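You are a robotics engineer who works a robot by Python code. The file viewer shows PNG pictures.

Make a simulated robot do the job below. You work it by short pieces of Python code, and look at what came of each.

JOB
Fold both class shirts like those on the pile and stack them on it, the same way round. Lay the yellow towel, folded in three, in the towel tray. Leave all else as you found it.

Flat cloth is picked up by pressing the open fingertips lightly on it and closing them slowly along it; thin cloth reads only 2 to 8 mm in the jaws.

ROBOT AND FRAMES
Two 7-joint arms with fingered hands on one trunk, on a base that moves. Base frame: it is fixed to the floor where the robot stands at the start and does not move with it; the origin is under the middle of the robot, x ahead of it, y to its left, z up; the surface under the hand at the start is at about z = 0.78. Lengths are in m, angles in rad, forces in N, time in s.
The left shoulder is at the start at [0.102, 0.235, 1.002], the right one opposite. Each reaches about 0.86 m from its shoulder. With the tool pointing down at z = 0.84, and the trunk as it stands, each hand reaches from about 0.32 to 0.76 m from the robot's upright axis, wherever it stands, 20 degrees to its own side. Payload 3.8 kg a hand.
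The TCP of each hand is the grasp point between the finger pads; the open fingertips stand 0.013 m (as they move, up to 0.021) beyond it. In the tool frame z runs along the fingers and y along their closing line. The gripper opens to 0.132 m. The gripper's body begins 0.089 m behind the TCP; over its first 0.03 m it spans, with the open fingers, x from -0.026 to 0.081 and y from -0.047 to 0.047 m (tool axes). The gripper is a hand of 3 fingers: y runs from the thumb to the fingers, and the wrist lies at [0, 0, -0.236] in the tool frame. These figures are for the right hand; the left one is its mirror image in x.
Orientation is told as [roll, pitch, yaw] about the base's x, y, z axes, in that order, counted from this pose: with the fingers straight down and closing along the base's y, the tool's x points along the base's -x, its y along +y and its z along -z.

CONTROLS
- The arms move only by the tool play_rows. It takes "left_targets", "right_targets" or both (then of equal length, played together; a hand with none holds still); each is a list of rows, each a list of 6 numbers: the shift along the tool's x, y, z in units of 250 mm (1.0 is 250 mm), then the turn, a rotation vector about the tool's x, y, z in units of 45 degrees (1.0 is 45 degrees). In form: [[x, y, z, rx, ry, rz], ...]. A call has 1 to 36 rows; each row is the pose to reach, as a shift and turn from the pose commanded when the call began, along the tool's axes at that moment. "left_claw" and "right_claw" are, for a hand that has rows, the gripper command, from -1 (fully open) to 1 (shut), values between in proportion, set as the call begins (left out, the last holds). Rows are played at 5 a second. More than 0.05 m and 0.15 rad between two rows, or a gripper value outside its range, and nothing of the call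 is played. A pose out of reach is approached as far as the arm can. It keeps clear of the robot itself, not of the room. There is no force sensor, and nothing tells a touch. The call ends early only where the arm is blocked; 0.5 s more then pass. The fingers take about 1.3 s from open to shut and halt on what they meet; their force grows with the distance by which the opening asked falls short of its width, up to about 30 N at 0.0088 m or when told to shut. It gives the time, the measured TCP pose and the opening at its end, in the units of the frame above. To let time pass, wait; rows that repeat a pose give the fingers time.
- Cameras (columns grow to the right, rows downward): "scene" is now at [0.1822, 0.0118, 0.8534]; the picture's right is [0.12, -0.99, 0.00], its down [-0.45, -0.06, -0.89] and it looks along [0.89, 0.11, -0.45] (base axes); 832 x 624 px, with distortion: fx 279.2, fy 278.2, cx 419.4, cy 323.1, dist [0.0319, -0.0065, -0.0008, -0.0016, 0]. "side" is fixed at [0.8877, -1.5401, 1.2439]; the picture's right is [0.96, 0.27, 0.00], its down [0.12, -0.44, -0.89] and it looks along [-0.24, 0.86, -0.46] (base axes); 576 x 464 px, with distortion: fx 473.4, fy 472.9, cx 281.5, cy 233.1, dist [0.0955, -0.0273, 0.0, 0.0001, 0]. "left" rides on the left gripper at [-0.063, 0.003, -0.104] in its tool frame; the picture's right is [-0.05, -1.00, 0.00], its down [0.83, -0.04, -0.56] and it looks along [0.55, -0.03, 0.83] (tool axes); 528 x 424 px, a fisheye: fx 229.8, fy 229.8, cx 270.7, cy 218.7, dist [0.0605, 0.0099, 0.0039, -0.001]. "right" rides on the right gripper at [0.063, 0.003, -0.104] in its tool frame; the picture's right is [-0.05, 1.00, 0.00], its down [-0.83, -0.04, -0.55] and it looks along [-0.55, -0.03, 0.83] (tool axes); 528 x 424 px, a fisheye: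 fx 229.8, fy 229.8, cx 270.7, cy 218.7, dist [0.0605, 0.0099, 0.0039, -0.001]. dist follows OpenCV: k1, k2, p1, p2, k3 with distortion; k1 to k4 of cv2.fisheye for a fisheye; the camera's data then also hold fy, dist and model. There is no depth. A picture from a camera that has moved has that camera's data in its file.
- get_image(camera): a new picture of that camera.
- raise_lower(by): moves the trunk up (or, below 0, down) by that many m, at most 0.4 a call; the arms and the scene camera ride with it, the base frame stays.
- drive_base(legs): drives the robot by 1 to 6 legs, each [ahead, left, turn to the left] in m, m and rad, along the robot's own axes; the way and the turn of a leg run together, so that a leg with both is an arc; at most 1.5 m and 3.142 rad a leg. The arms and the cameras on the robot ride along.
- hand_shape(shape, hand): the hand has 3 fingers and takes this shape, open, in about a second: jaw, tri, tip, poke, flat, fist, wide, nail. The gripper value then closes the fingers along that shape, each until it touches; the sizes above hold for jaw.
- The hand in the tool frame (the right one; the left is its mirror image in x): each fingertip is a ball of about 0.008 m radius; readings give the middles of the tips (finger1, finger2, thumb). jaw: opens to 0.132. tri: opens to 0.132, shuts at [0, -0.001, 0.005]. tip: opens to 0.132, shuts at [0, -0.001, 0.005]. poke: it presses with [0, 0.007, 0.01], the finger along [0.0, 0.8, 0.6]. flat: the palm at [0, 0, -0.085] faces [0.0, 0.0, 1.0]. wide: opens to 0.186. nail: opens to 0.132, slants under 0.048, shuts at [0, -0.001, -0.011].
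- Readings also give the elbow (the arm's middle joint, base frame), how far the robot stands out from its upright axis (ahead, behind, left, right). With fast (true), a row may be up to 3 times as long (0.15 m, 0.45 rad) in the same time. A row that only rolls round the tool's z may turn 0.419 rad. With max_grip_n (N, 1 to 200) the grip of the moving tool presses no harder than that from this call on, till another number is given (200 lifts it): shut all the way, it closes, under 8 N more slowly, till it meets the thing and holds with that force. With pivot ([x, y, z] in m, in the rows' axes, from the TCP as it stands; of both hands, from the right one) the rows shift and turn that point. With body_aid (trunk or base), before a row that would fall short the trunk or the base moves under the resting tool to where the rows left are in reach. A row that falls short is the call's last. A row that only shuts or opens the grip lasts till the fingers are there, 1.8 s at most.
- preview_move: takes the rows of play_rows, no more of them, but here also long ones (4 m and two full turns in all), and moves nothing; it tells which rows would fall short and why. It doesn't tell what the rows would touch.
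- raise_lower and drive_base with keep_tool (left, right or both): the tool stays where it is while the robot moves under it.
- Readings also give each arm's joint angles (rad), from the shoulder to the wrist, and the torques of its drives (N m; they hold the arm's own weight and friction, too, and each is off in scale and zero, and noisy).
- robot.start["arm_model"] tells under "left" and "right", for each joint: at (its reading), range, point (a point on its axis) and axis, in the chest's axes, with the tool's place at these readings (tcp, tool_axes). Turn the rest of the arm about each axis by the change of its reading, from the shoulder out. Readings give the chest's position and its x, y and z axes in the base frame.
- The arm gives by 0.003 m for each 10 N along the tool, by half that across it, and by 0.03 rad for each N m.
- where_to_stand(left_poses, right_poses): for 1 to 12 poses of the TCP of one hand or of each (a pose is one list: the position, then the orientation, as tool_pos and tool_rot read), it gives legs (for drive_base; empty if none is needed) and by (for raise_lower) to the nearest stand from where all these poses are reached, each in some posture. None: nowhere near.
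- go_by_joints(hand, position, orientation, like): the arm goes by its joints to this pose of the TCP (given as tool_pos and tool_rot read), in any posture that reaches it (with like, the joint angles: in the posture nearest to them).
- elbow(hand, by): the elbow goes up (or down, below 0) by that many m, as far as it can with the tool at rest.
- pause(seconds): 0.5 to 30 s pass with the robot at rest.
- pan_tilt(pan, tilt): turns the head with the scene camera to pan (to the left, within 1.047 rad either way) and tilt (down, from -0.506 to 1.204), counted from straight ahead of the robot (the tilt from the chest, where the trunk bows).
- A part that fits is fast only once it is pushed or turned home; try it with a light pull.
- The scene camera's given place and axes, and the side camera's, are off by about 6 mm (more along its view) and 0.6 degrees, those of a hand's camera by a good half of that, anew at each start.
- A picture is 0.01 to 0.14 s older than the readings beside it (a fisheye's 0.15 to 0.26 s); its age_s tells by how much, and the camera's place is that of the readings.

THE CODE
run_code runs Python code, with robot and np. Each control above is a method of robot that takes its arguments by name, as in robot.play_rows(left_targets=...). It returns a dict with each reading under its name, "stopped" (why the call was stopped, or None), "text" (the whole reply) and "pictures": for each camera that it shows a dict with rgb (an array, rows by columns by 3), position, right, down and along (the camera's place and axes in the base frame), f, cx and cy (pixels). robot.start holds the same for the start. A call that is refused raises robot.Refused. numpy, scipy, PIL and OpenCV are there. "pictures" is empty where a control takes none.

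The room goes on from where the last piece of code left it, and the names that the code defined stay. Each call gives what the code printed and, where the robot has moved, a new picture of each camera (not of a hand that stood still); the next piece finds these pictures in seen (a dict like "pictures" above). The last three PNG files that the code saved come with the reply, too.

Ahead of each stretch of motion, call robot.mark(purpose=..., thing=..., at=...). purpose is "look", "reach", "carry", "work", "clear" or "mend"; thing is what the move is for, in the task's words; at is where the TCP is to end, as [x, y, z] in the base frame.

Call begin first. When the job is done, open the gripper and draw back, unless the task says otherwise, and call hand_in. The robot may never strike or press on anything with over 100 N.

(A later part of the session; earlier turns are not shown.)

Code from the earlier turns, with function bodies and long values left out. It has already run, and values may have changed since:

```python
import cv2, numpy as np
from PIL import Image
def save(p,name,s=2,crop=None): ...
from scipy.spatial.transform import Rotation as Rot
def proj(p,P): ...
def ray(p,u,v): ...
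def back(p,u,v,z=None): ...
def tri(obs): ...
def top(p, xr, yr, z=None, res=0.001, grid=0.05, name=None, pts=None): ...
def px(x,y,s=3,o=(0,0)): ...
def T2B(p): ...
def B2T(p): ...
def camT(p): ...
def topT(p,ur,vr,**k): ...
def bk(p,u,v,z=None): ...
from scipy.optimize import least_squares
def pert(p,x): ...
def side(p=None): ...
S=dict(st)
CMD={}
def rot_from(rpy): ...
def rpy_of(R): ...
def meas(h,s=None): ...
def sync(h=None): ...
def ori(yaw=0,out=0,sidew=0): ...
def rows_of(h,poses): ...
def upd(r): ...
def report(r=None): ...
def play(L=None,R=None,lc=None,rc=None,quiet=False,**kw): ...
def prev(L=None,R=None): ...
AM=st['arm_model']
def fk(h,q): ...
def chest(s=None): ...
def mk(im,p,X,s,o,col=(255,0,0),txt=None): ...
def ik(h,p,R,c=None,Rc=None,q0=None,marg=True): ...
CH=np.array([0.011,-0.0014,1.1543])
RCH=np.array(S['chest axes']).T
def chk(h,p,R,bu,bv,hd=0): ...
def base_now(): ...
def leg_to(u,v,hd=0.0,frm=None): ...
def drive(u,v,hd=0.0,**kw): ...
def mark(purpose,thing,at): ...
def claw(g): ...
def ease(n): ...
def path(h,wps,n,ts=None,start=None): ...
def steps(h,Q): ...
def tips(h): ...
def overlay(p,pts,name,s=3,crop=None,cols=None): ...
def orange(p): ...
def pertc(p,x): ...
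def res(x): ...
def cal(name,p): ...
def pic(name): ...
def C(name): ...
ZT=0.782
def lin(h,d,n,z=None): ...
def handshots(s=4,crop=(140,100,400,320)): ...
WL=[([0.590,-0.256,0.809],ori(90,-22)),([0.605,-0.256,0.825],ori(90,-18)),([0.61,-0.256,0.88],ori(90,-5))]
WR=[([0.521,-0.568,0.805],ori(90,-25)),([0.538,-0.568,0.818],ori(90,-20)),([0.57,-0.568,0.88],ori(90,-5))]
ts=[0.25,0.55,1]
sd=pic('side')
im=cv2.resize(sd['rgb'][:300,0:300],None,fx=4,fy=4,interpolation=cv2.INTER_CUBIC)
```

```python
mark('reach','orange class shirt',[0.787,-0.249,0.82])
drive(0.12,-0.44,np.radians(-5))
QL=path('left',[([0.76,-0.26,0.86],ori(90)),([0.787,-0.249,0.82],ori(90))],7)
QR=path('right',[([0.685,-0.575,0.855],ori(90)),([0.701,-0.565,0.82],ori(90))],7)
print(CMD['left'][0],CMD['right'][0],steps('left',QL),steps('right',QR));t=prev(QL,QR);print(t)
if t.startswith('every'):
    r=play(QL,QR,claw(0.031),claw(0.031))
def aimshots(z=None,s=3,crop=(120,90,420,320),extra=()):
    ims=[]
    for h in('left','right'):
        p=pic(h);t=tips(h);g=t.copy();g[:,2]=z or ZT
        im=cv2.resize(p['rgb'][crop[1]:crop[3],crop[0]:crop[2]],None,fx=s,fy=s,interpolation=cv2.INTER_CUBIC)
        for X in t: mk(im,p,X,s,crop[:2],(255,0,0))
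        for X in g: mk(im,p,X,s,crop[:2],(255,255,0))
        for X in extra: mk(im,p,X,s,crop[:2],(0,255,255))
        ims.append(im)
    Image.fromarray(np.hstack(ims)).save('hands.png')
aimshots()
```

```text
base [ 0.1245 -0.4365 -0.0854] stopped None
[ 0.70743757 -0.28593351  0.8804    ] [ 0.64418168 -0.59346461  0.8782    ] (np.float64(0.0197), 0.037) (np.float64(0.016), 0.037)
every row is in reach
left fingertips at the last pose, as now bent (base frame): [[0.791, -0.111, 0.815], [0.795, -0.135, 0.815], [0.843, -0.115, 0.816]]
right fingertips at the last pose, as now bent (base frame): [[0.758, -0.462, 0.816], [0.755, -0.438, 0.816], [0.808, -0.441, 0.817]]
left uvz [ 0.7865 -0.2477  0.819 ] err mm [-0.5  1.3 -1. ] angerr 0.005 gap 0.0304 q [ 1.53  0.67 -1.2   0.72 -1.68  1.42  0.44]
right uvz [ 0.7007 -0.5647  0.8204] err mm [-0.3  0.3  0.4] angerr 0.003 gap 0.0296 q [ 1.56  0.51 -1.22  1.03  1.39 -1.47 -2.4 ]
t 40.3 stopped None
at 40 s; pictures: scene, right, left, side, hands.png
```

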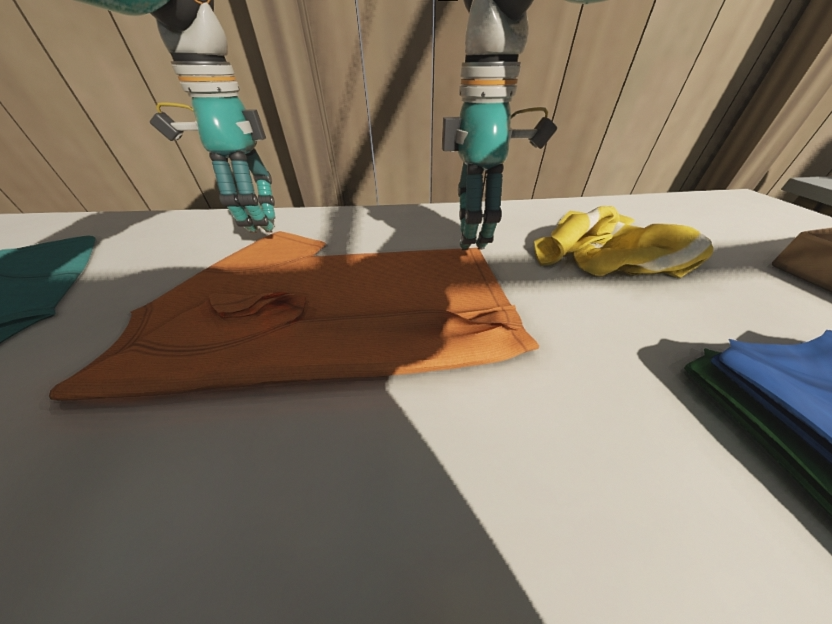

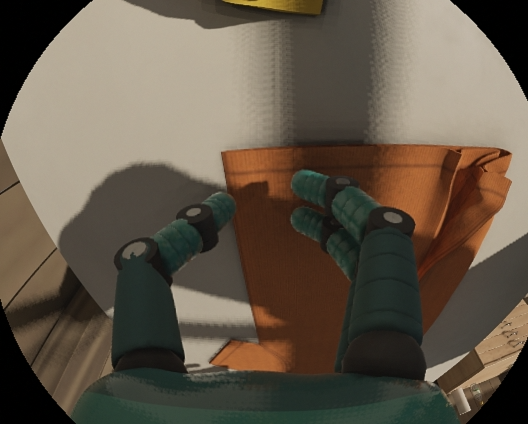

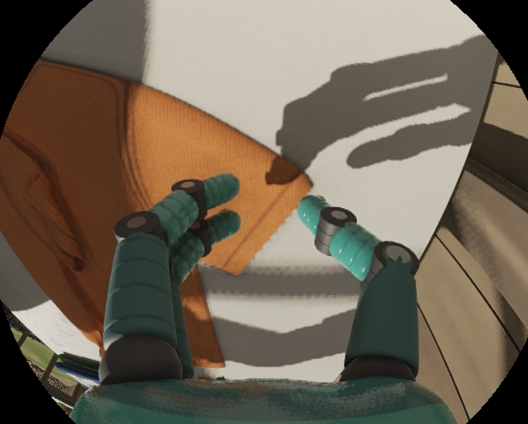

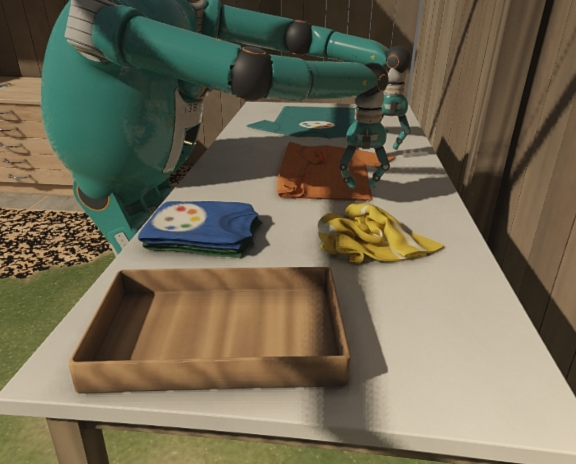

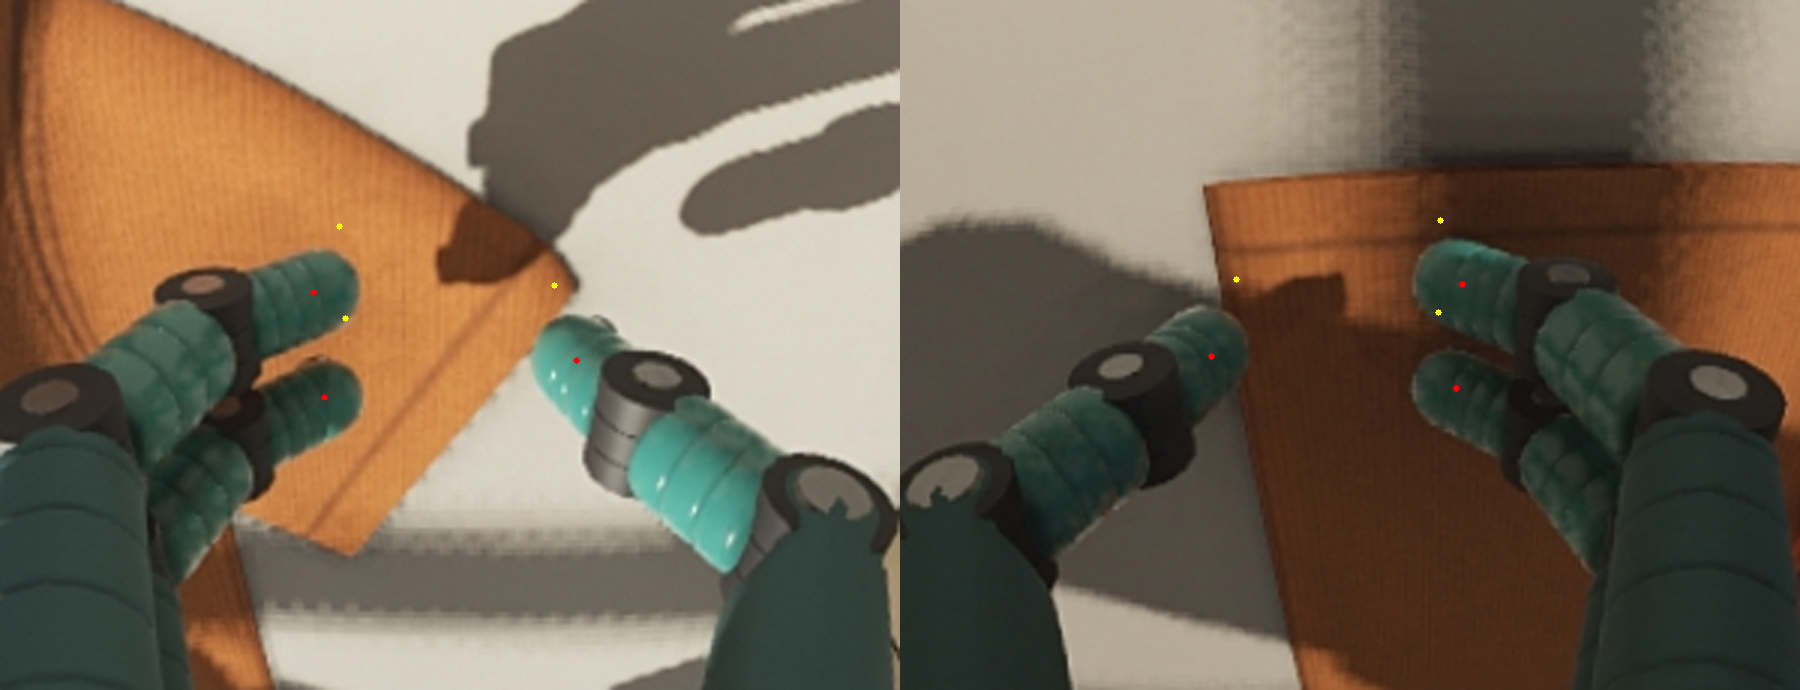

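```python
def shift(h,d,n=5,k=2):
    p,R=CMD[h];return [(p+np.array(d)*min(1,(i+1)/k),R) for i in range(n)]
mark('reach','orange class shirt',[0.786,-0.248,0.7935])
r=play(path('left',[([0.786,-0.248,0.7935],ori(90))],4),path('right',[([0.703,-0.565,0.7935],ori(90))],4))
mark('work','orange class shirt',[0.773,-0.248,0.7935])
r=play(shift('left',[-0.013,0,0],5,3),shift('right',[-0.013,0,0],5,3),1,1,max_grip_n=6)
handshots(3)
```

```text
left uvz [ 0.7864 -0.2472  0.7959] err mm [0.4 0.8 2.4] angerr 0.005 gap 0.0313 q [ 1.5   0.62 -1.2   0.64 -1.68  1.38  0.4 ]
right uvz [ 0.7021 -0.5657  0.7958] err mm [-0.9 -0.7  2.3] angerr 0.003 gap 0.0302 q [ 1.52  0.48 -1.23  0.98  1.36 -1.43 -2.43]
t 41.5 stopped None
left uvz [ 0.7745 -0.2487  0.7961] err mm [ 1.5 -0.7  2.6] angerr 0.007 gap 0.0003 q [ 1.48  0.7  -1.2   0.82 -1.69  1.38  0.5 ]
right uvz [ 0.6891 -0.5648  0.7976] err mm [-0.9  0.2  4.1] angerr 0.005 gap 0.0 q [ 1.51  0.52 -1.22  1.08  1.35 -1.44 -2.37]
t 43.1 stopped None
at 43 s; pictures: scene, right, left, side, hands.png
```

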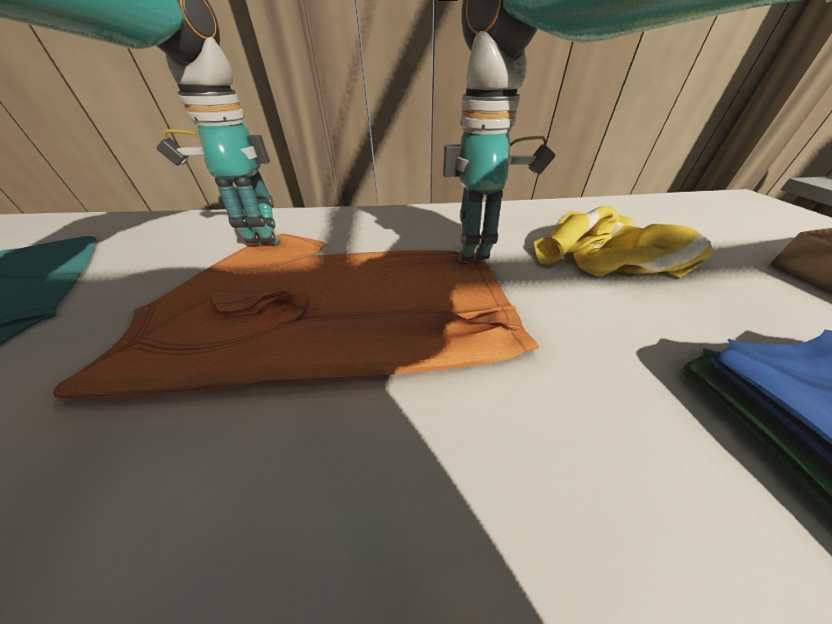

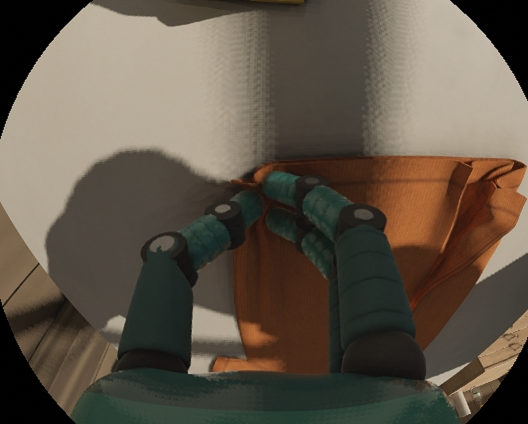

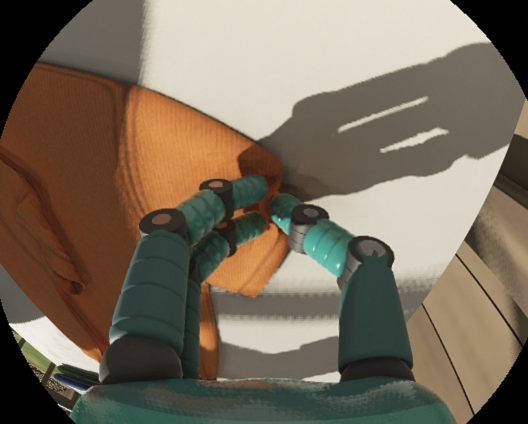

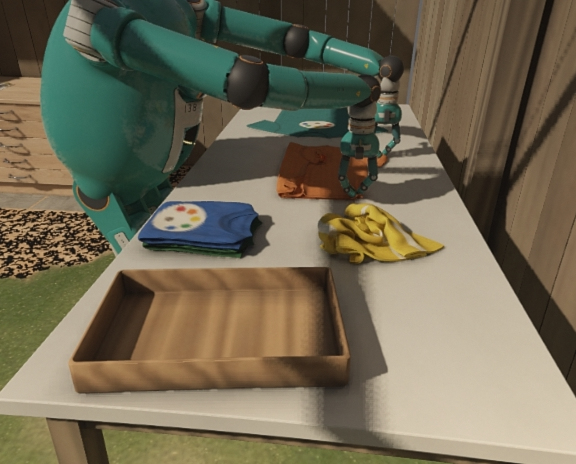

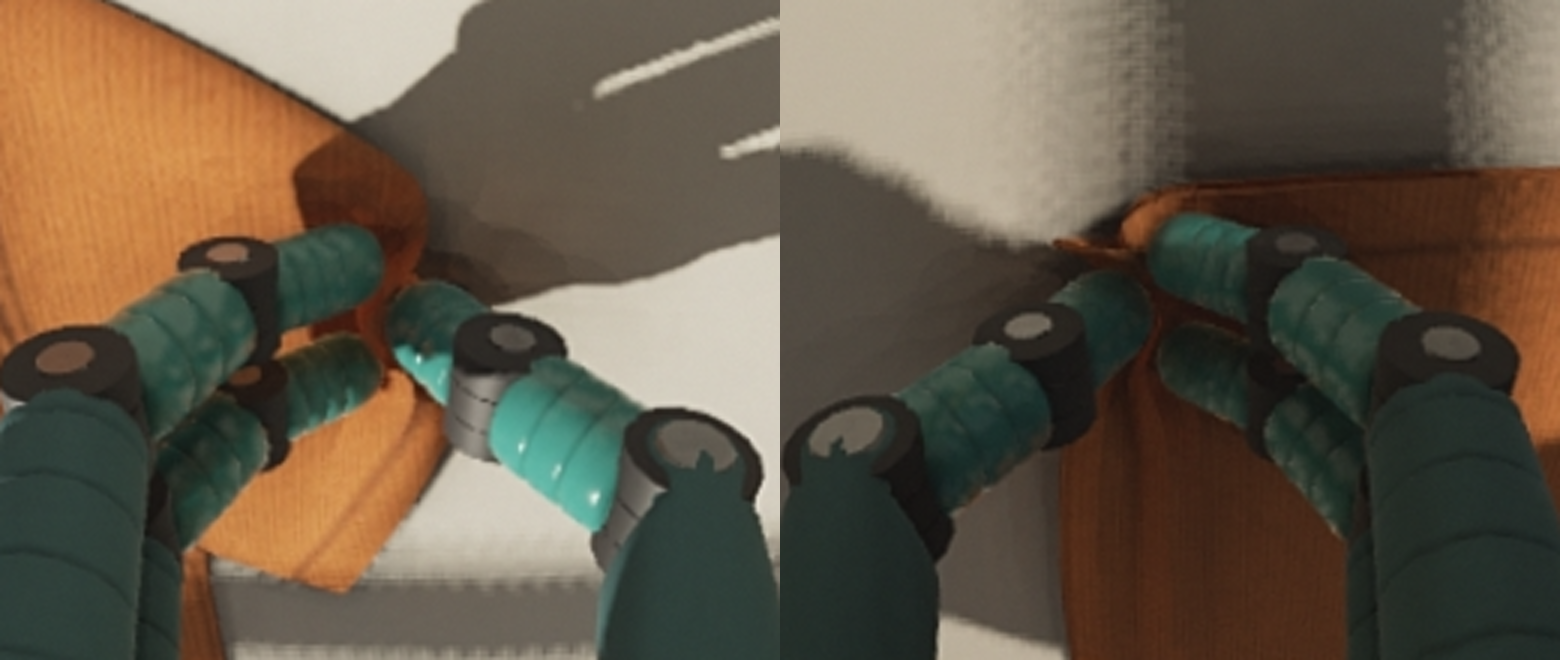

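```python
WL=[([0.764,-0.249,0.835],ori(90,0)),([0.715,-0.25,0.885],ori(90,5)),([0.652,-0.251,0.90],ori(90,12)),([0.585,-0.252,0.872],ori(90,20)),([0.54,-0.252,0.818],ori(90,25))]
WR=[([0.686,-0.565,0.812],ori(90,0)),([0.674,-0.565,0.828],ori(90,6)),([0.655,-0.565,0.833],ori(90,14)),([0.636,-0.565,0.823],ori(90,23)),([0.621,-0.565,0.806],ori(90,30))]
ts=[0.17,0.37,0.57,0.79,1]
QL=path('left',WL,18,ts);QR=path('right',WR,18,ts)
t=prev(QL,QR);print(t)
if t.startswith('every'):
    mark('work','orange class shirt',QL[-1][0])
    r=play(QL,QR,1,1,max_grip_n=15)
    a=topT(pic('left'),(0.42,0.75),(-0.45,-0.08),res=0.0005,z=0.79,grid=0.025)
    b=topT(pic('right'),(0.42,0.75),(-0.65,-0.3),res=0.0005,z=0.79,grid=0.025)
    Image.fromarray(np.hstack([a,b])).save('t1.png')
```

```text
every row is in reach
left fingertips at the last pose, as now bent (base frame): [[0.567, -0.151, 0.81], [0.572, -0.175, 0.809], [0.582, -0.161, 0.816]]
right fingertips at the last pose, as now bent (base frame): [[0.702, -0.471, 0.799], [0.698, -0.447, 0.797], [0.712, -0.457, 0.806]]
left uvz [ 0.5416 -0.2499  0.8179] err mm [ 1.6  2.1 -0.1] angerr 0.006 gap 0.0003 q [ 1.13  1.26 -1.26  2.4  -2.44  1.37  1.62]
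right uvz [ 0.6188 -0.5648  0.8086] err mm [-2.2  0.2  2.6] angerr 0.004 gap 0.0 q [ 1.35  0.8  -1.34  1.96  0.69 -1.34 -1.67]
t 47.1 stopped None
at 49 s; pictures: scene, right, left, side, t1.png
```

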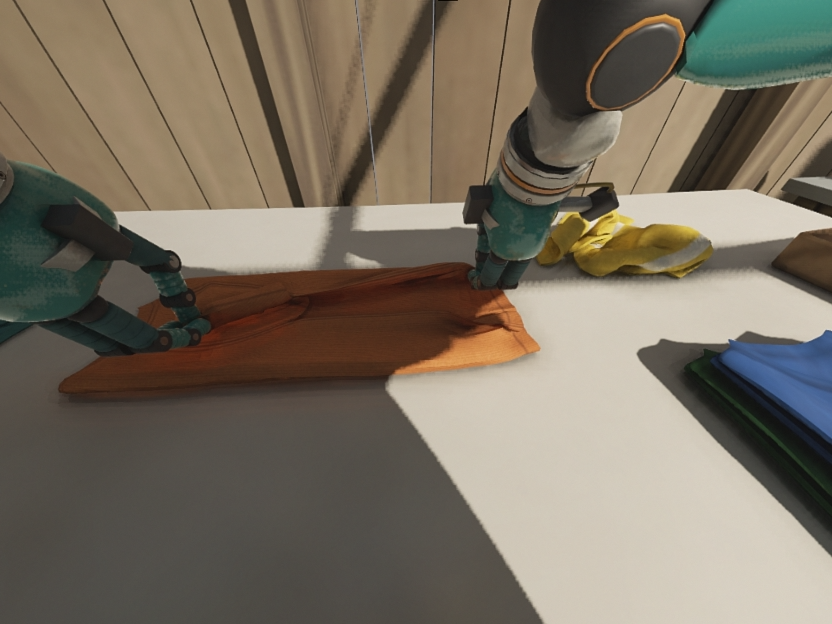

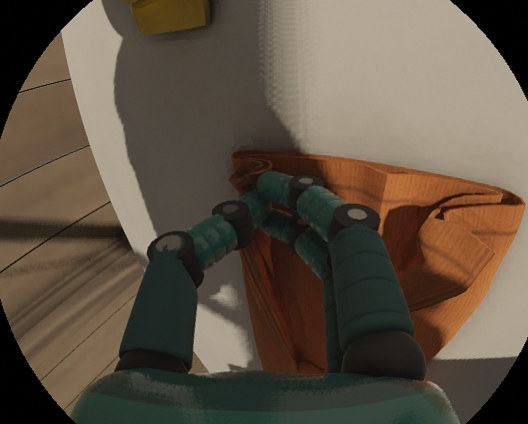

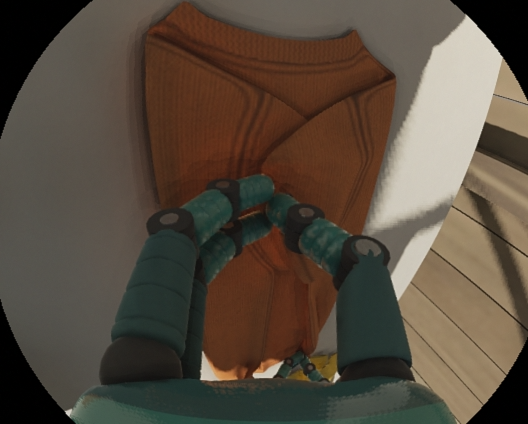

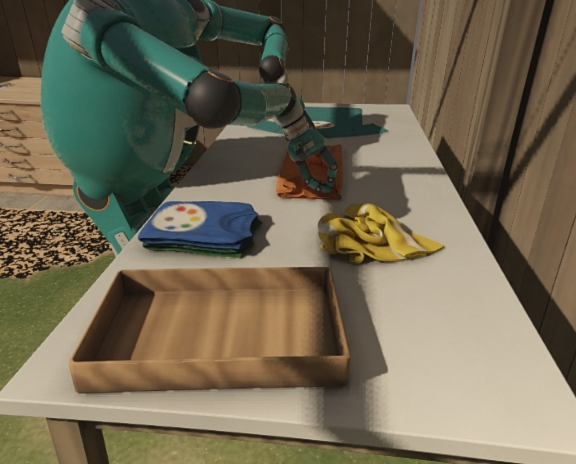

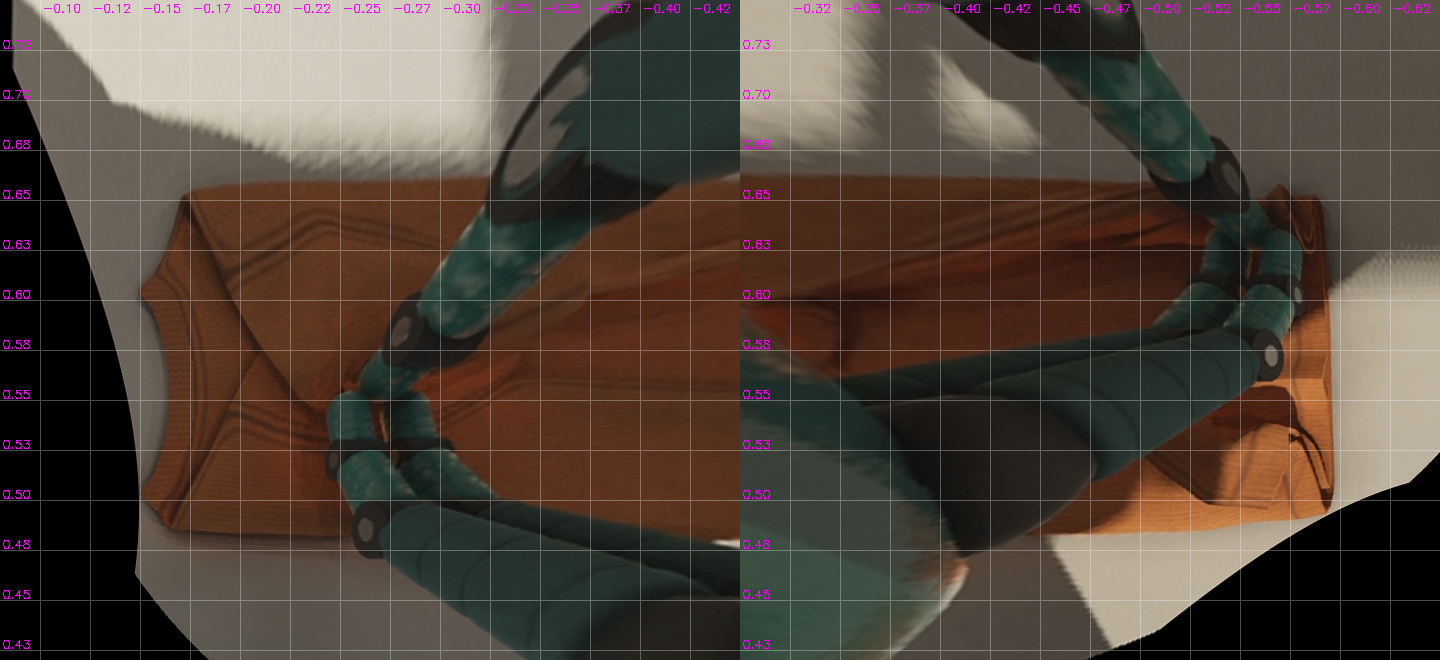

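```python
mark('work','orange class shirt',[0.522,-0.252,0.812])
QL=path('left',[([0.523,-0.252,0.812],ori(90,20))],4);QR=path('right',[([0.608,-0.566,0.812],ori(90,30)),([0.594,-0.566,0.808],ori(90,30))],4)
print(prev(QL,QR))
r=play(QL,QR)
mark('clear','orange class shirt',[0.52,-0.252,0.89])
WL=[([0.522,-0.252,0.820],ori(90,20)),([0.515,-0.252,0.84],ori(90,15)),([0.53,-0.252,0.89],ori(90,5))]
WR=[([0.592,-0.566,0.816],ori(90,30)),([0.58,-0.566,0.835],ori(90,22)),([0.57,-0.566,0.89],ori(90,5))]
ts=[0.25,0.55,1]
r=play(path('left',WL,9,ts),path('right',WR,9,ts),claw(0.03),claw(0.03))
topT(pic('scene'),(0.4,0.8),(-0.7,-0.05),res=0.0005,z=0.788,name='t1.png');
```

```text
every row is in reach
left fingertips at the last pose, as now bent (base frame): [[0.552, -0.154, 0.805], [0.556, -0.177, 0.805], [0.566, -0.164, 0.809]]
right fingertips at the last pose, as now bent (base frame): [[0.677, -0.476, 0.802], [0.673, -0.452, 0.803], [0.682, -0.463, 0.807]]
left uvz [ 0.5247 -0.2539  0.8108] err mm [ 1.7 -1.9 -1.2] angerr 0.005 gap 0.0003 q [ 1.14  1.24 -1.26  2.39 -2.34  1.38  1.59]
right uvz [ 0.5937 -0.5664  0.8076] err mm [-0.3 -0.4 -0.4] angerr 0.004 gap 0.0 q [ 1.33  0.82 -1.35  2.05  0.66 -1.39 -1.61]
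t 51.2 stopped None
left uvz [ 0.5288 -0.2515  0.8887] err mm [-1.2  0.5 -1.3] angerr 0.006 gap 0.0306 q [ 1.36  1.31 -1.13  2.26 -1.74  1.45  1.36]
right uvz [ 0.5693 -0.5672  0.8889] err mm [-0.7 -1.2 -1.1] angerr 0.003 gap 0.03 q [ 1.54  0.85 -1.19  1.89  1.38 -1.55 -1.87]
t 53.8 stopped None
at 54 s; pictures: scene, right, left, side, t1.png
```

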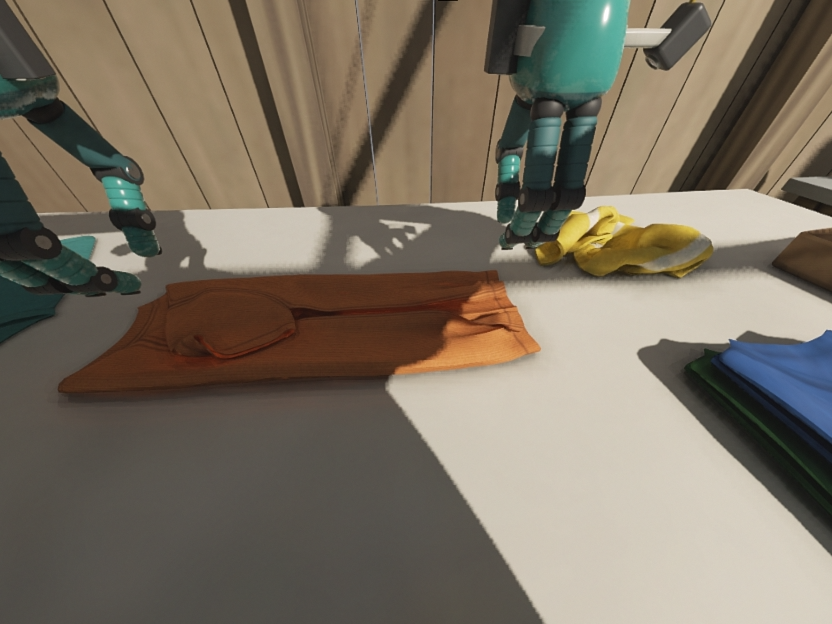

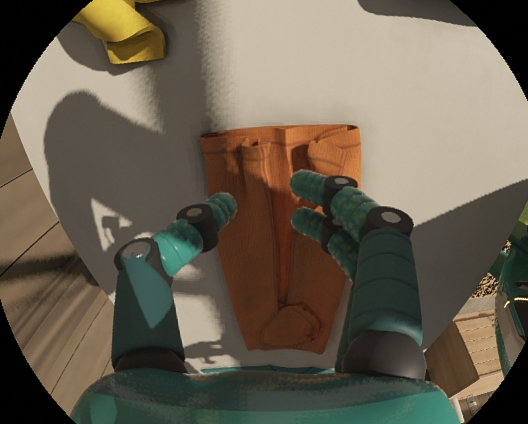

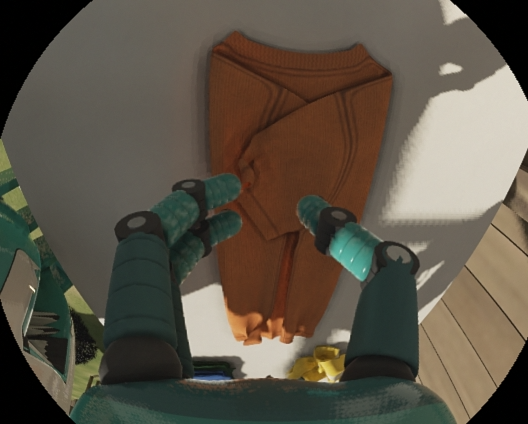

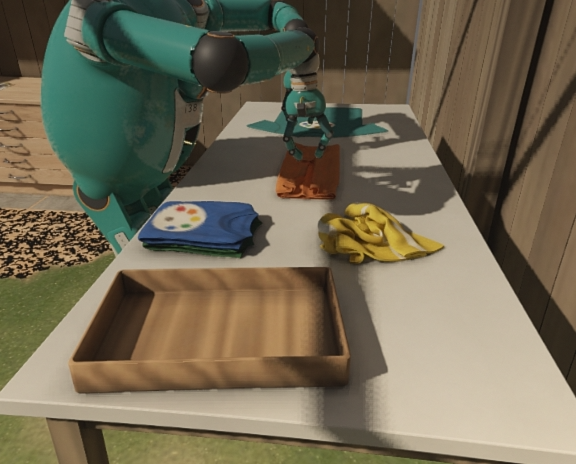

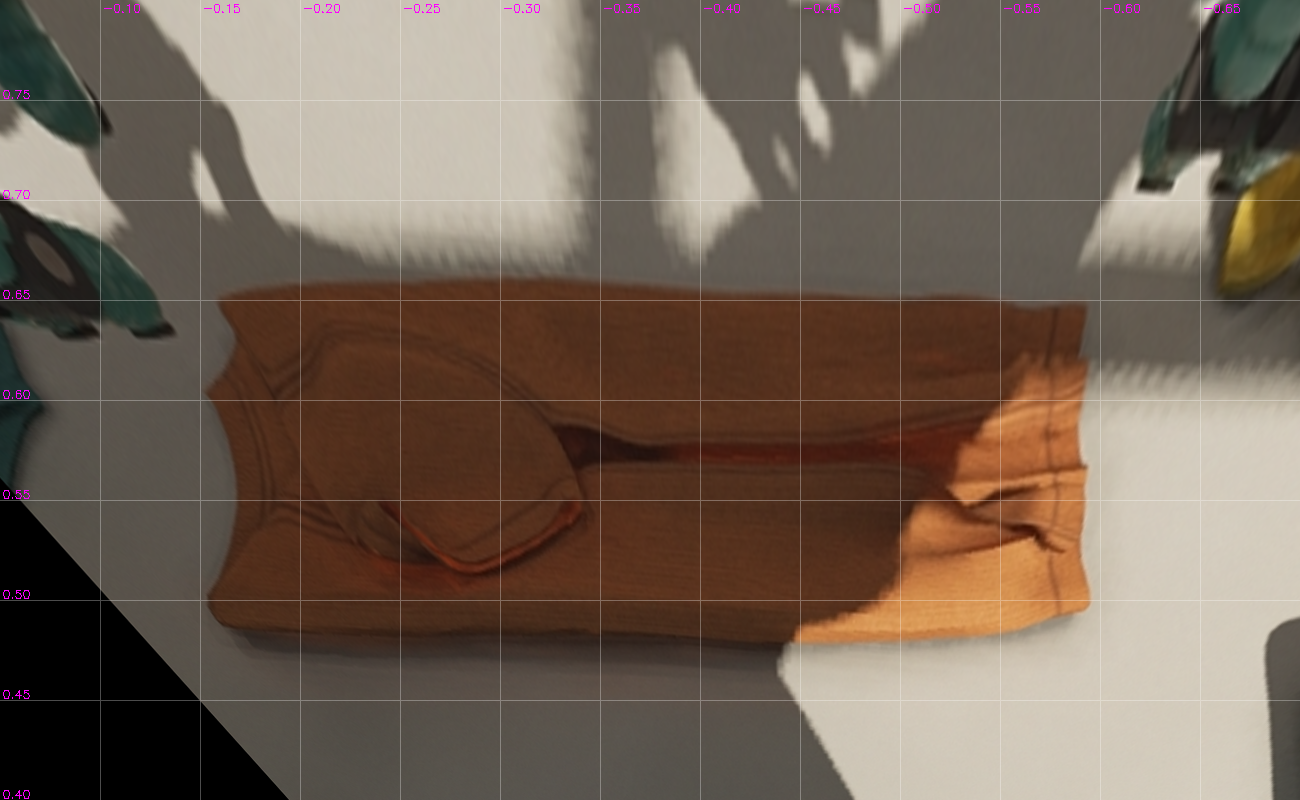

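```python
def ik2(h,p,R,c,Rc,q0=None):
    pc=Rc.T@(np.asarray(p)-c);Rt=Rc.T@R
    rg=np.array(AM[h]['range']);mid=rg.mean(1);hw=(rg[:,1]-rg[:,0])/2
    q0=np.array(q0 if q0 is not None else ([1.45,0.9,-1.2,1.7,-1.6,1.5,0] if h=='left' else [1.45,0.9,-1.2,1.7,1.4,-1.5,0]))
    def f(q):
        pp,RR,_=fk(h,q)
        return np.r_[(pp-pc)*100,Rot.from_matrix(RR.T@Rt).as_rotvec()*20,0.03*(q[2]+1.2),0.03*((q-mid)/hw)**5]
    s=least_squares(f,q0,bounds=(rg[:,0]+.01,rg[:,1]-.01),max_nfev=30)
    pp,RR,pts=fk(h,s.x)
    return dict(q=s.x,ep=np.linalg.norm(pp-pc)+0.2*Rot.from_matrix(RR.T@Rt).magnitude(),sh=c+Rc@pts[1],elbow=c+Rc@pts[3],wrist=c+Rc@pts[5],tcp=c+Rc@pp,marg=np.minimum(s.x-rg[:,0],rg[:,1]-s.x))
def segd(a,b,c,d):
    t=np.linspace(0,1,15)[:,None];A=a+t*(b-a);B=c+t*(d-c)
    return np.linalg.norm(A[:,None]-B[None],axis=-1).min()
def pair(Lp,Rp,bu,bv,hd,verbose=True):
    Z=Rot.from_euler('z',np.radians(hd)).as_matrix();c=np.array([bu,bv,0])+Z@CH;Rc=Z@RCH
    l=ik2('left',*Lp,c,Rc);r=ik2('right',*Rp,c,Rc)
    segs=lambda k:[(k['elbow'],k['wrist']),(k['wrist'],k['wrist']+0.6*(k['tcp']-k['wrist']))]
    d=min(segd(*a,*b) for a in segs(l) for b in segs(r))
    head=np.array([bu,bv,0])+Z@np.array([0.16,0,1.05])
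    dh=min(segd(*a,head,head) for k in(l,r) for a in segs(k)+[(k['sh'],k['elbow'])])
    s='ep %.3f %.3f marg L j%d %.2f R j%d %.2f arms %.3f head %.3f'%(l['ep'],r['ep'],l['marg'].argmin()+1,l['marg'].min(),r['marg'].argmin()+1,r['marg'].min(),d,dh)
    if verbose: print('  ',s)
    return l,r
for b in((0.1245,-0.4365,-5),(0.11,-0.30,-15),(0.10,-0.25,-25),(0.11,-0.18,-35),(0.11,-0.10,-45)):
    print(b)
    pair(([0.622,-0.565,0.80],ori(0,-5)),([0.512,-0.565,0.80],ori(0,8)),*b)
    pair(([0.622,-0.37,0.96],ori(0,-5,-10)),([0.512,-0.37,0.96],ori(0,8,-10)),*b)
    pair(([0.622,-0.19,0.82],ori(0,-5,-20)),([0.512,-0.19,0.82],ori(0,8,-20)),*b)
    pair(([0.625,-0.345,0.81],ori(0,-5)),([0.505,-0.345,0.81],ori(0,8)),*b)
```

```text
(0.1245, -0.4365, -5)
   ep 0.000 0.000 marg L j6 0.55 R j4 0.43 arms 0.131 head 0.216
   ep 0.000 0.000 marg L j6 0.49 R j6 0.38 arms 0.131 head 0.235
   ep 0.000 0.060 marg L j6 0.78 R j2 0.01 arms 0.148 head 0.116
   ep 0.000 0.000 marg L j6 0.57 R j2 0.62 arms 0.141 head 0.191
(0.11, -0.3, -15)
   ep 0.023 0.000 marg L j4 0.15 R j4 0.57 arms 0.121 head 0.153
   ep 0.000 0.000 marg L j6 0.50 R j6 0.40 arms 0.131 head 0.232
   ep 0.000 0.000 marg L j4 0.74 R j2 0.07 arms 0.131 head 0.123
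   ep 0.000 0.000 marg L j6 0.59 R j6 0.66 arms 0.141 head 0.204
(0.1, -0.25, -25)
   ep 0.027 0.000 marg L j4 0.16 R j6 0.75 arms 0.121 head 0.177
   ep 0.000 0.000 marg L j6 0.54 R j6 0.42 arms 0.131 head 0.253
   ep 0.000 0.000 marg L j4 0.64 R j2 0.04 arms 0.131 head 0.117
   ep 0.000 0.000 marg L j6 0.59 R j6 0.72 arms 0.141 head 0.217
(0.11, -0.18, -35)
   ep 0.036 0.000 marg L j4 0.16 R j6 0.83 arms 0.119 head 0.193
   ep 0.000 0.000 marg L j6 0.52 R j6 0.39 arms 0.131 head 0.261
   ep 0.000 0.000 marg L j4 0.52 R j2 0.11 arms 0.131 head 0.138
   ep 0.000 0.000 marg L j6 0.61 R j6 0.76 arms 0.141 head 0.228
(0.11, -0.1, -45)
   ep 0.061 0.000 marg L j4 0.16 R j6 0.77 arms 0.117 head 0.212
   ep 0.000 0.000 marg L j6 0.54 R j6 0.43 arms 0.131 head 0.256
   ep 0.000 0.000 marg L j4 0.48 R j2 0.17 arms 0.131 head 0.148
   ep 0.000 0.000 marg L j6 0.62 R j2 0.72 arms 0.141 head 0.242
at 54 s; pictures: none, as the robot has not moved
```

```python
for b in((0.12,-0.33,-15),(0.12,-0.31,-22),(0.12,-0.28,-28),(0.125,-0.25,-33)):
    print(b)
    pair(([0.622,-0.565,0.80],ori(0,0)),([0.512,-0.565,0.80],ori(0,8)),*b)
    pair(([0.622,-0.19,0.82],ori(0,-5,-20)),([0.512,-0.19,0.82],ori(0,3,-20)),*b)
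    pair(([0.622,-0.19,0.82],ori(0,-5,-12)),([0.512,-0.19,0.82],ori(0,3,-12)),*b)
a=topT(C('right'),(0.44,0.7),(-0.63,-0.45),res=0.0003,z=0.79,grid=0.02)
b=topT(C('left'),(0.44,0.7),(-0.33,-0.12),res=0.0003,z=0.787,grid=0.02)
Image.fromarray(np.hstack([b,a])).save('t1.png')
```

```text
(0.12, -0.33, -15)
   ep 0.000 0.000 marg L j2 0.45 R j4 0.53 arms 0.123 head 0.195
   ep 0.000 0.018 marg L j4 0.69 R j2 0.01 arms 0.128 head 0.113
   ep 0.000 0.000 marg L j4 0.68 R j2 0.07 arms 0.118 head 0.123
(0.12, -0.31, -22)
   ep 0.000 0.000 marg L j6 0.59 R j4 0.65 arms 0.123 head 0.222
   ep 0.000 0.030 marg L j4 0.59 R j2 0.01 arms 0.133 head 0.116
   ep 0.000 0.003 marg L j4 0.59 R j2 0.01 arms 0.124 head 0.116
(0.12, -0.28, -28)
   ep 0.000 0.000 marg L j6 0.61 R j4 0.77 arms 0.123 head 0.232
   ep 0.000 0.031 marg L j4 0.52 R j2 0.01 arms 0.134 head 0.117
   ep 0.000 0.004 marg L j4 0.51 R j2 0.01 arms 0.125 head 0.117
(0.125, -0.25, -33)
   ep 0.000 0.000 marg L j6 0.60 R j6 0.77 arms 0.123 head 0.238
   ep 0.000 0.026 marg L j4 0.45 R j2 0.01 arms 0.132 head 0.118
   ep 0.000 0.000 marg L j4 0.45 R j2 0.01 arms 0.123 head 0.118
at 54 s; pictures: t1.png
```

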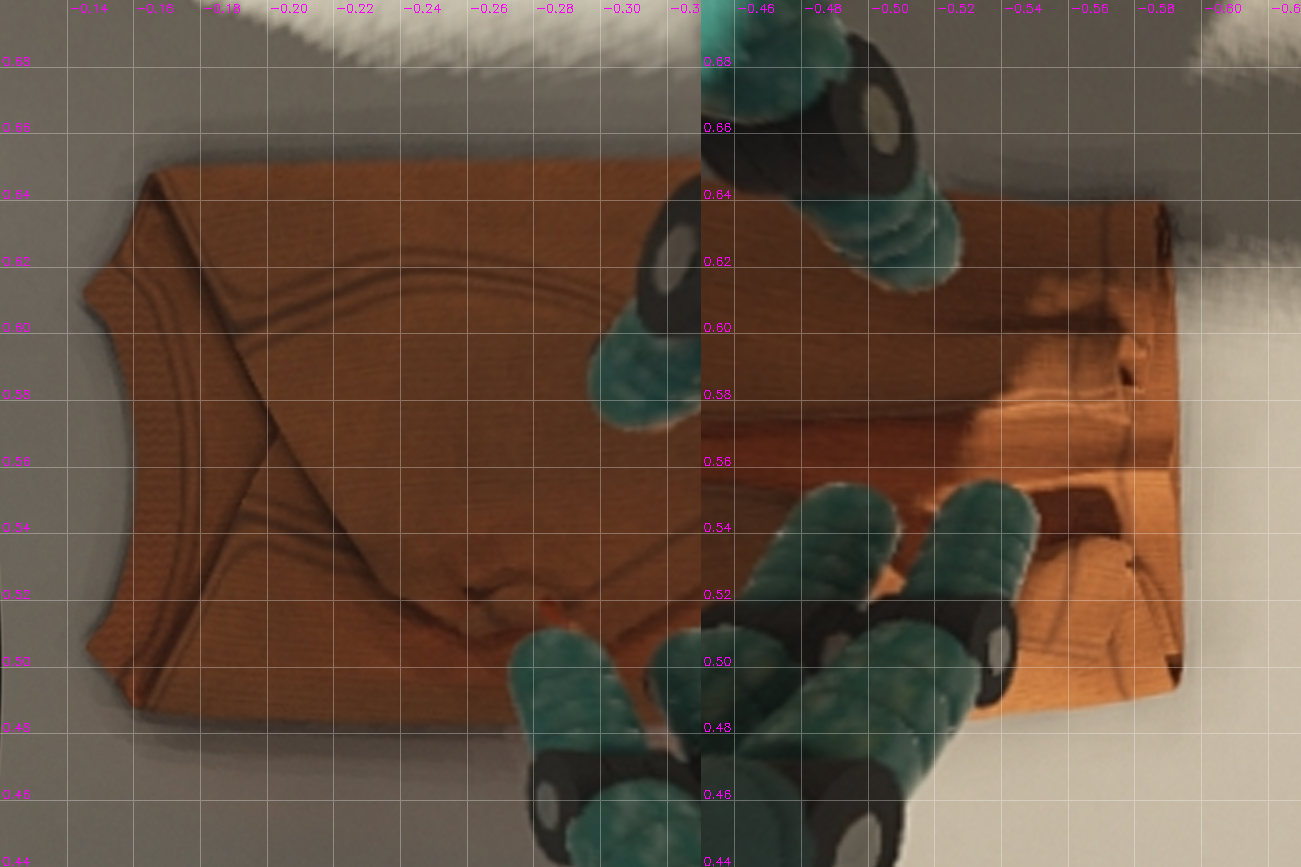

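```python
QL=path('left',[([0.60,-0.42,0.885],ori(35)),([0.620,-0.562,0.828],ori(0,-3))],16,[0.55,1])
QR=path('right',[([0.525,-0.566,0.865],ori(35,5)),([0.514,-0.565,0.828],ori(0,7))],16,[0.55,1])
print(steps('left',QL),steps('right',QR));t=prev(QL,QR);print(t)
if t.startswith('every'):
    mark('reach','orange class shirt',QL[-1][0])
    r=play(QL,QR,claw(0.035),claw(0.035));aimshots(0.788)
```

```text
(np.float64(0.0266), 0.145) (np.float64(0.0073), 0.144)
every row is in reach
left fingertips at the last pose, as now bent (base frame): [[0.711, -0.431, 0.822], [0.688, -0.434, 0.824], [0.707, -0.479, 0.824]]
right fingertips at the last pose, as now bent (base frame): [[0.583, -0.455, 0.822], [0.606, -0.451, 0.826], [0.602, -0.499, 0.825]]
left uvz [ 0.6221 -0.5635  0.828 ] err mm [ 2.1 -1.5  0. ] angerr 0.007 gap 0.0347 q [ 1.68  0.23 -1.31  1.01 -1.68  1.47 -0.37]
right uvz [ 0.5139 -0.5649  0.83  ] err mm [-0.1  0.1  2. ] angerr 0.003 gap 0.035 q [ 1.3   0.82 -1.14  2.09  1.13 -1.6  -0.17]
t 57.5 stopped None
at 57 s; pictures: scene, right, left, side, hands.png
```

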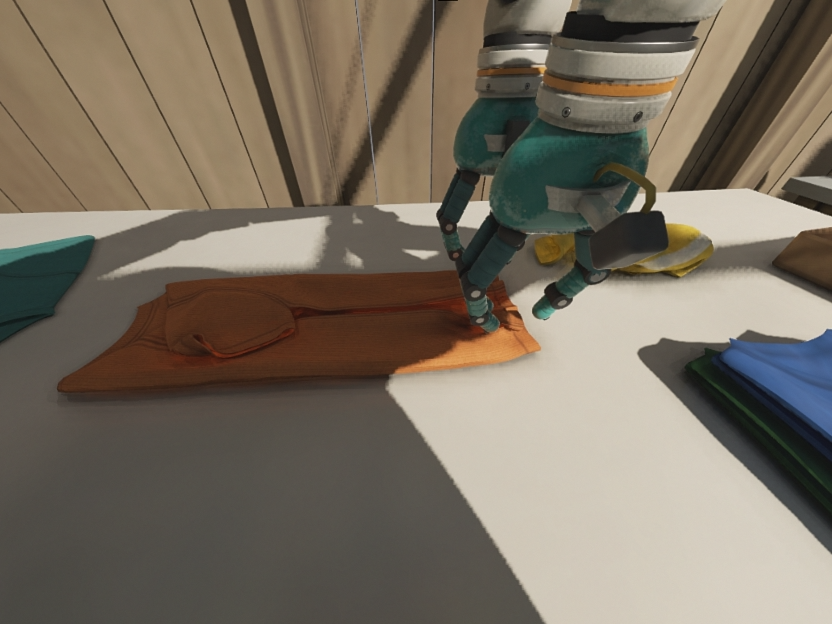

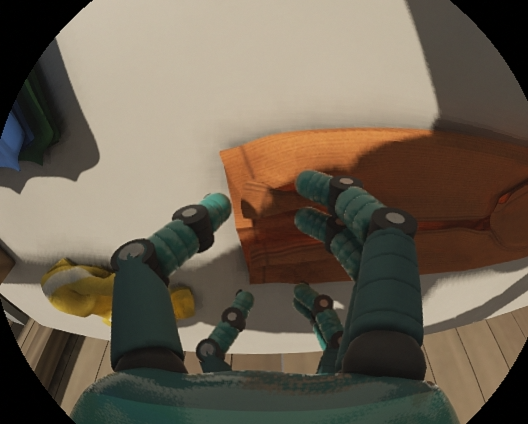

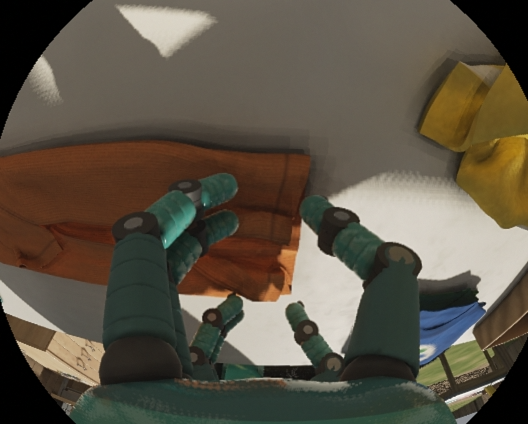

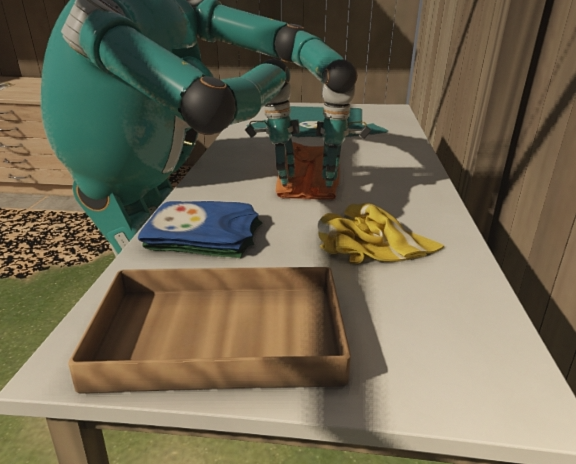

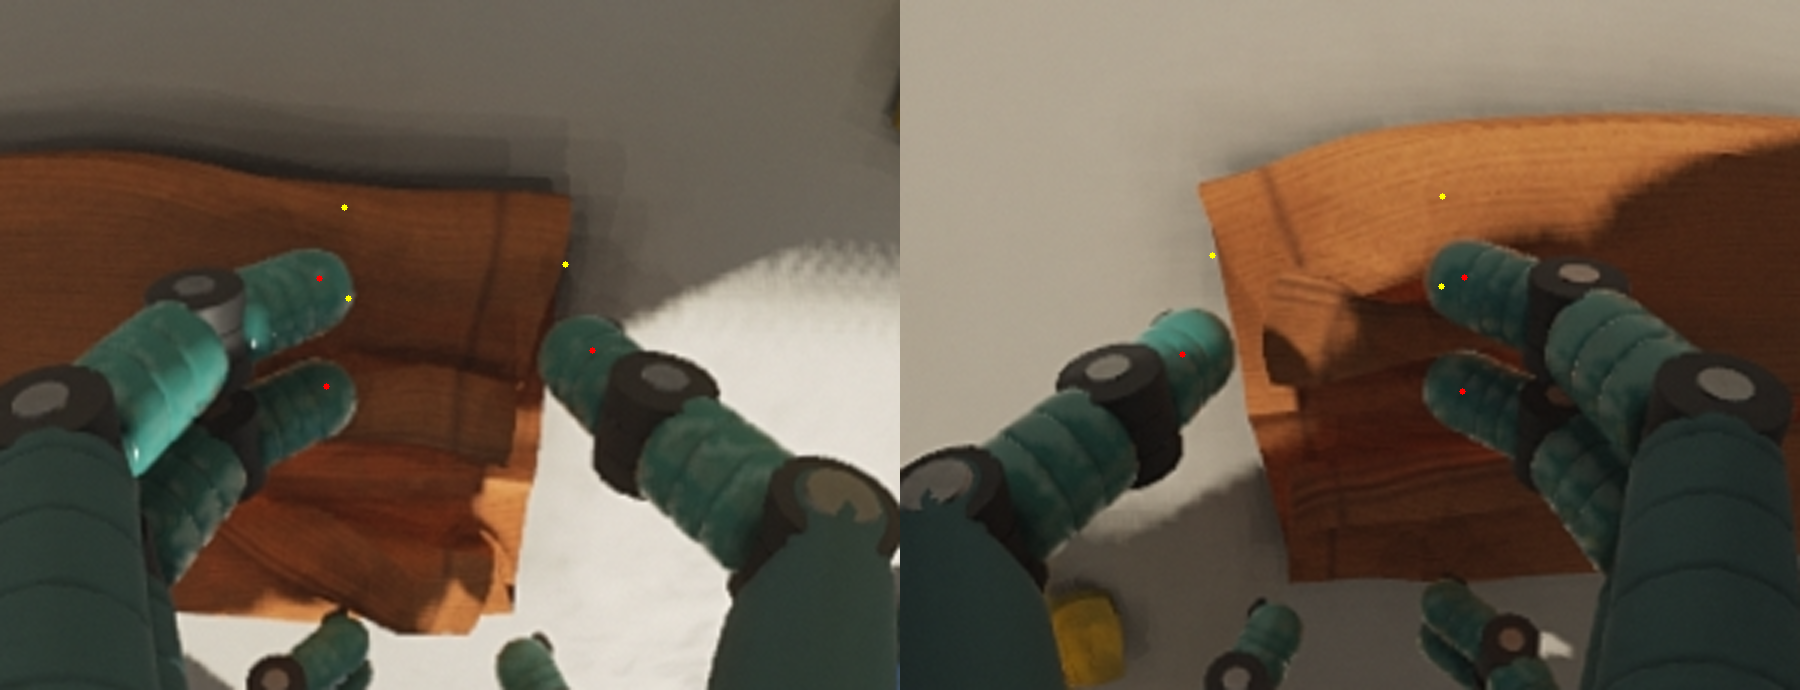

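```python
mark('reach','orange class shirt',[0.617,-0.558,0.796])
r=play(path('left',[([0.617,-0.558,0.796],ori(0,-3))],4),path('right',[([0.512,-0.561,0.7965],ori(0,7))],4))
mark('work','orange class shirt',[0.617,-0.546,0.796])
r=play(shift('left',[0,0.013,0],5,3),shift('right',[0,0.013,0],5,3),1,1,max_grip_n=7)
print(S['left_fingertips'],S['right_fingertips']);handshots(3)
```

```text
left uvz [ 0.619  -0.5576  0.7978] err mm [2.  0.4 1.8] angerr 0.009 gap 0.0348 q [ 1.63  0.22 -1.34  1.01 -1.7   1.43 -0.37]
right uvz [ 0.5129 -0.5602  0.7998] err mm [0.9 0.8 3.3] angerr 0.003 gap 0.0352 q [ 1.26  0.79 -1.18  2.05  1.06 -1.56 -0.18]
t 58.6 stopped None
left uvz [ 0.618  -0.5445  0.799 ] err mm [1.  0.5 3. ] angerr 0.009 gap 0.0 q [ 1.62  0.27 -1.34  1.08 -1.71  1.43 -0.35]
right uvz [ 0.5115 -0.5477  0.7992] err mm [-0.5  0.3  2.7] angerr 0.003 gap 0.0005 q [ 1.27  0.75 -1.19  2.04  1.06 -1.57 -0.15]
t 60.3 stopped None
[[-0.0121, 0.0118, 0.0057], [0.0116, 0.0116, 0.0052], [0.0004, -0.0103, 0.0045]] [[0.0121, 0.0091, 0.0052], [-0.0108, 0.0115, 0.0063], [0.0003, -0.0089, 0.004]]
at 61 s; pictures: scene, right, left, side, hands.png
```

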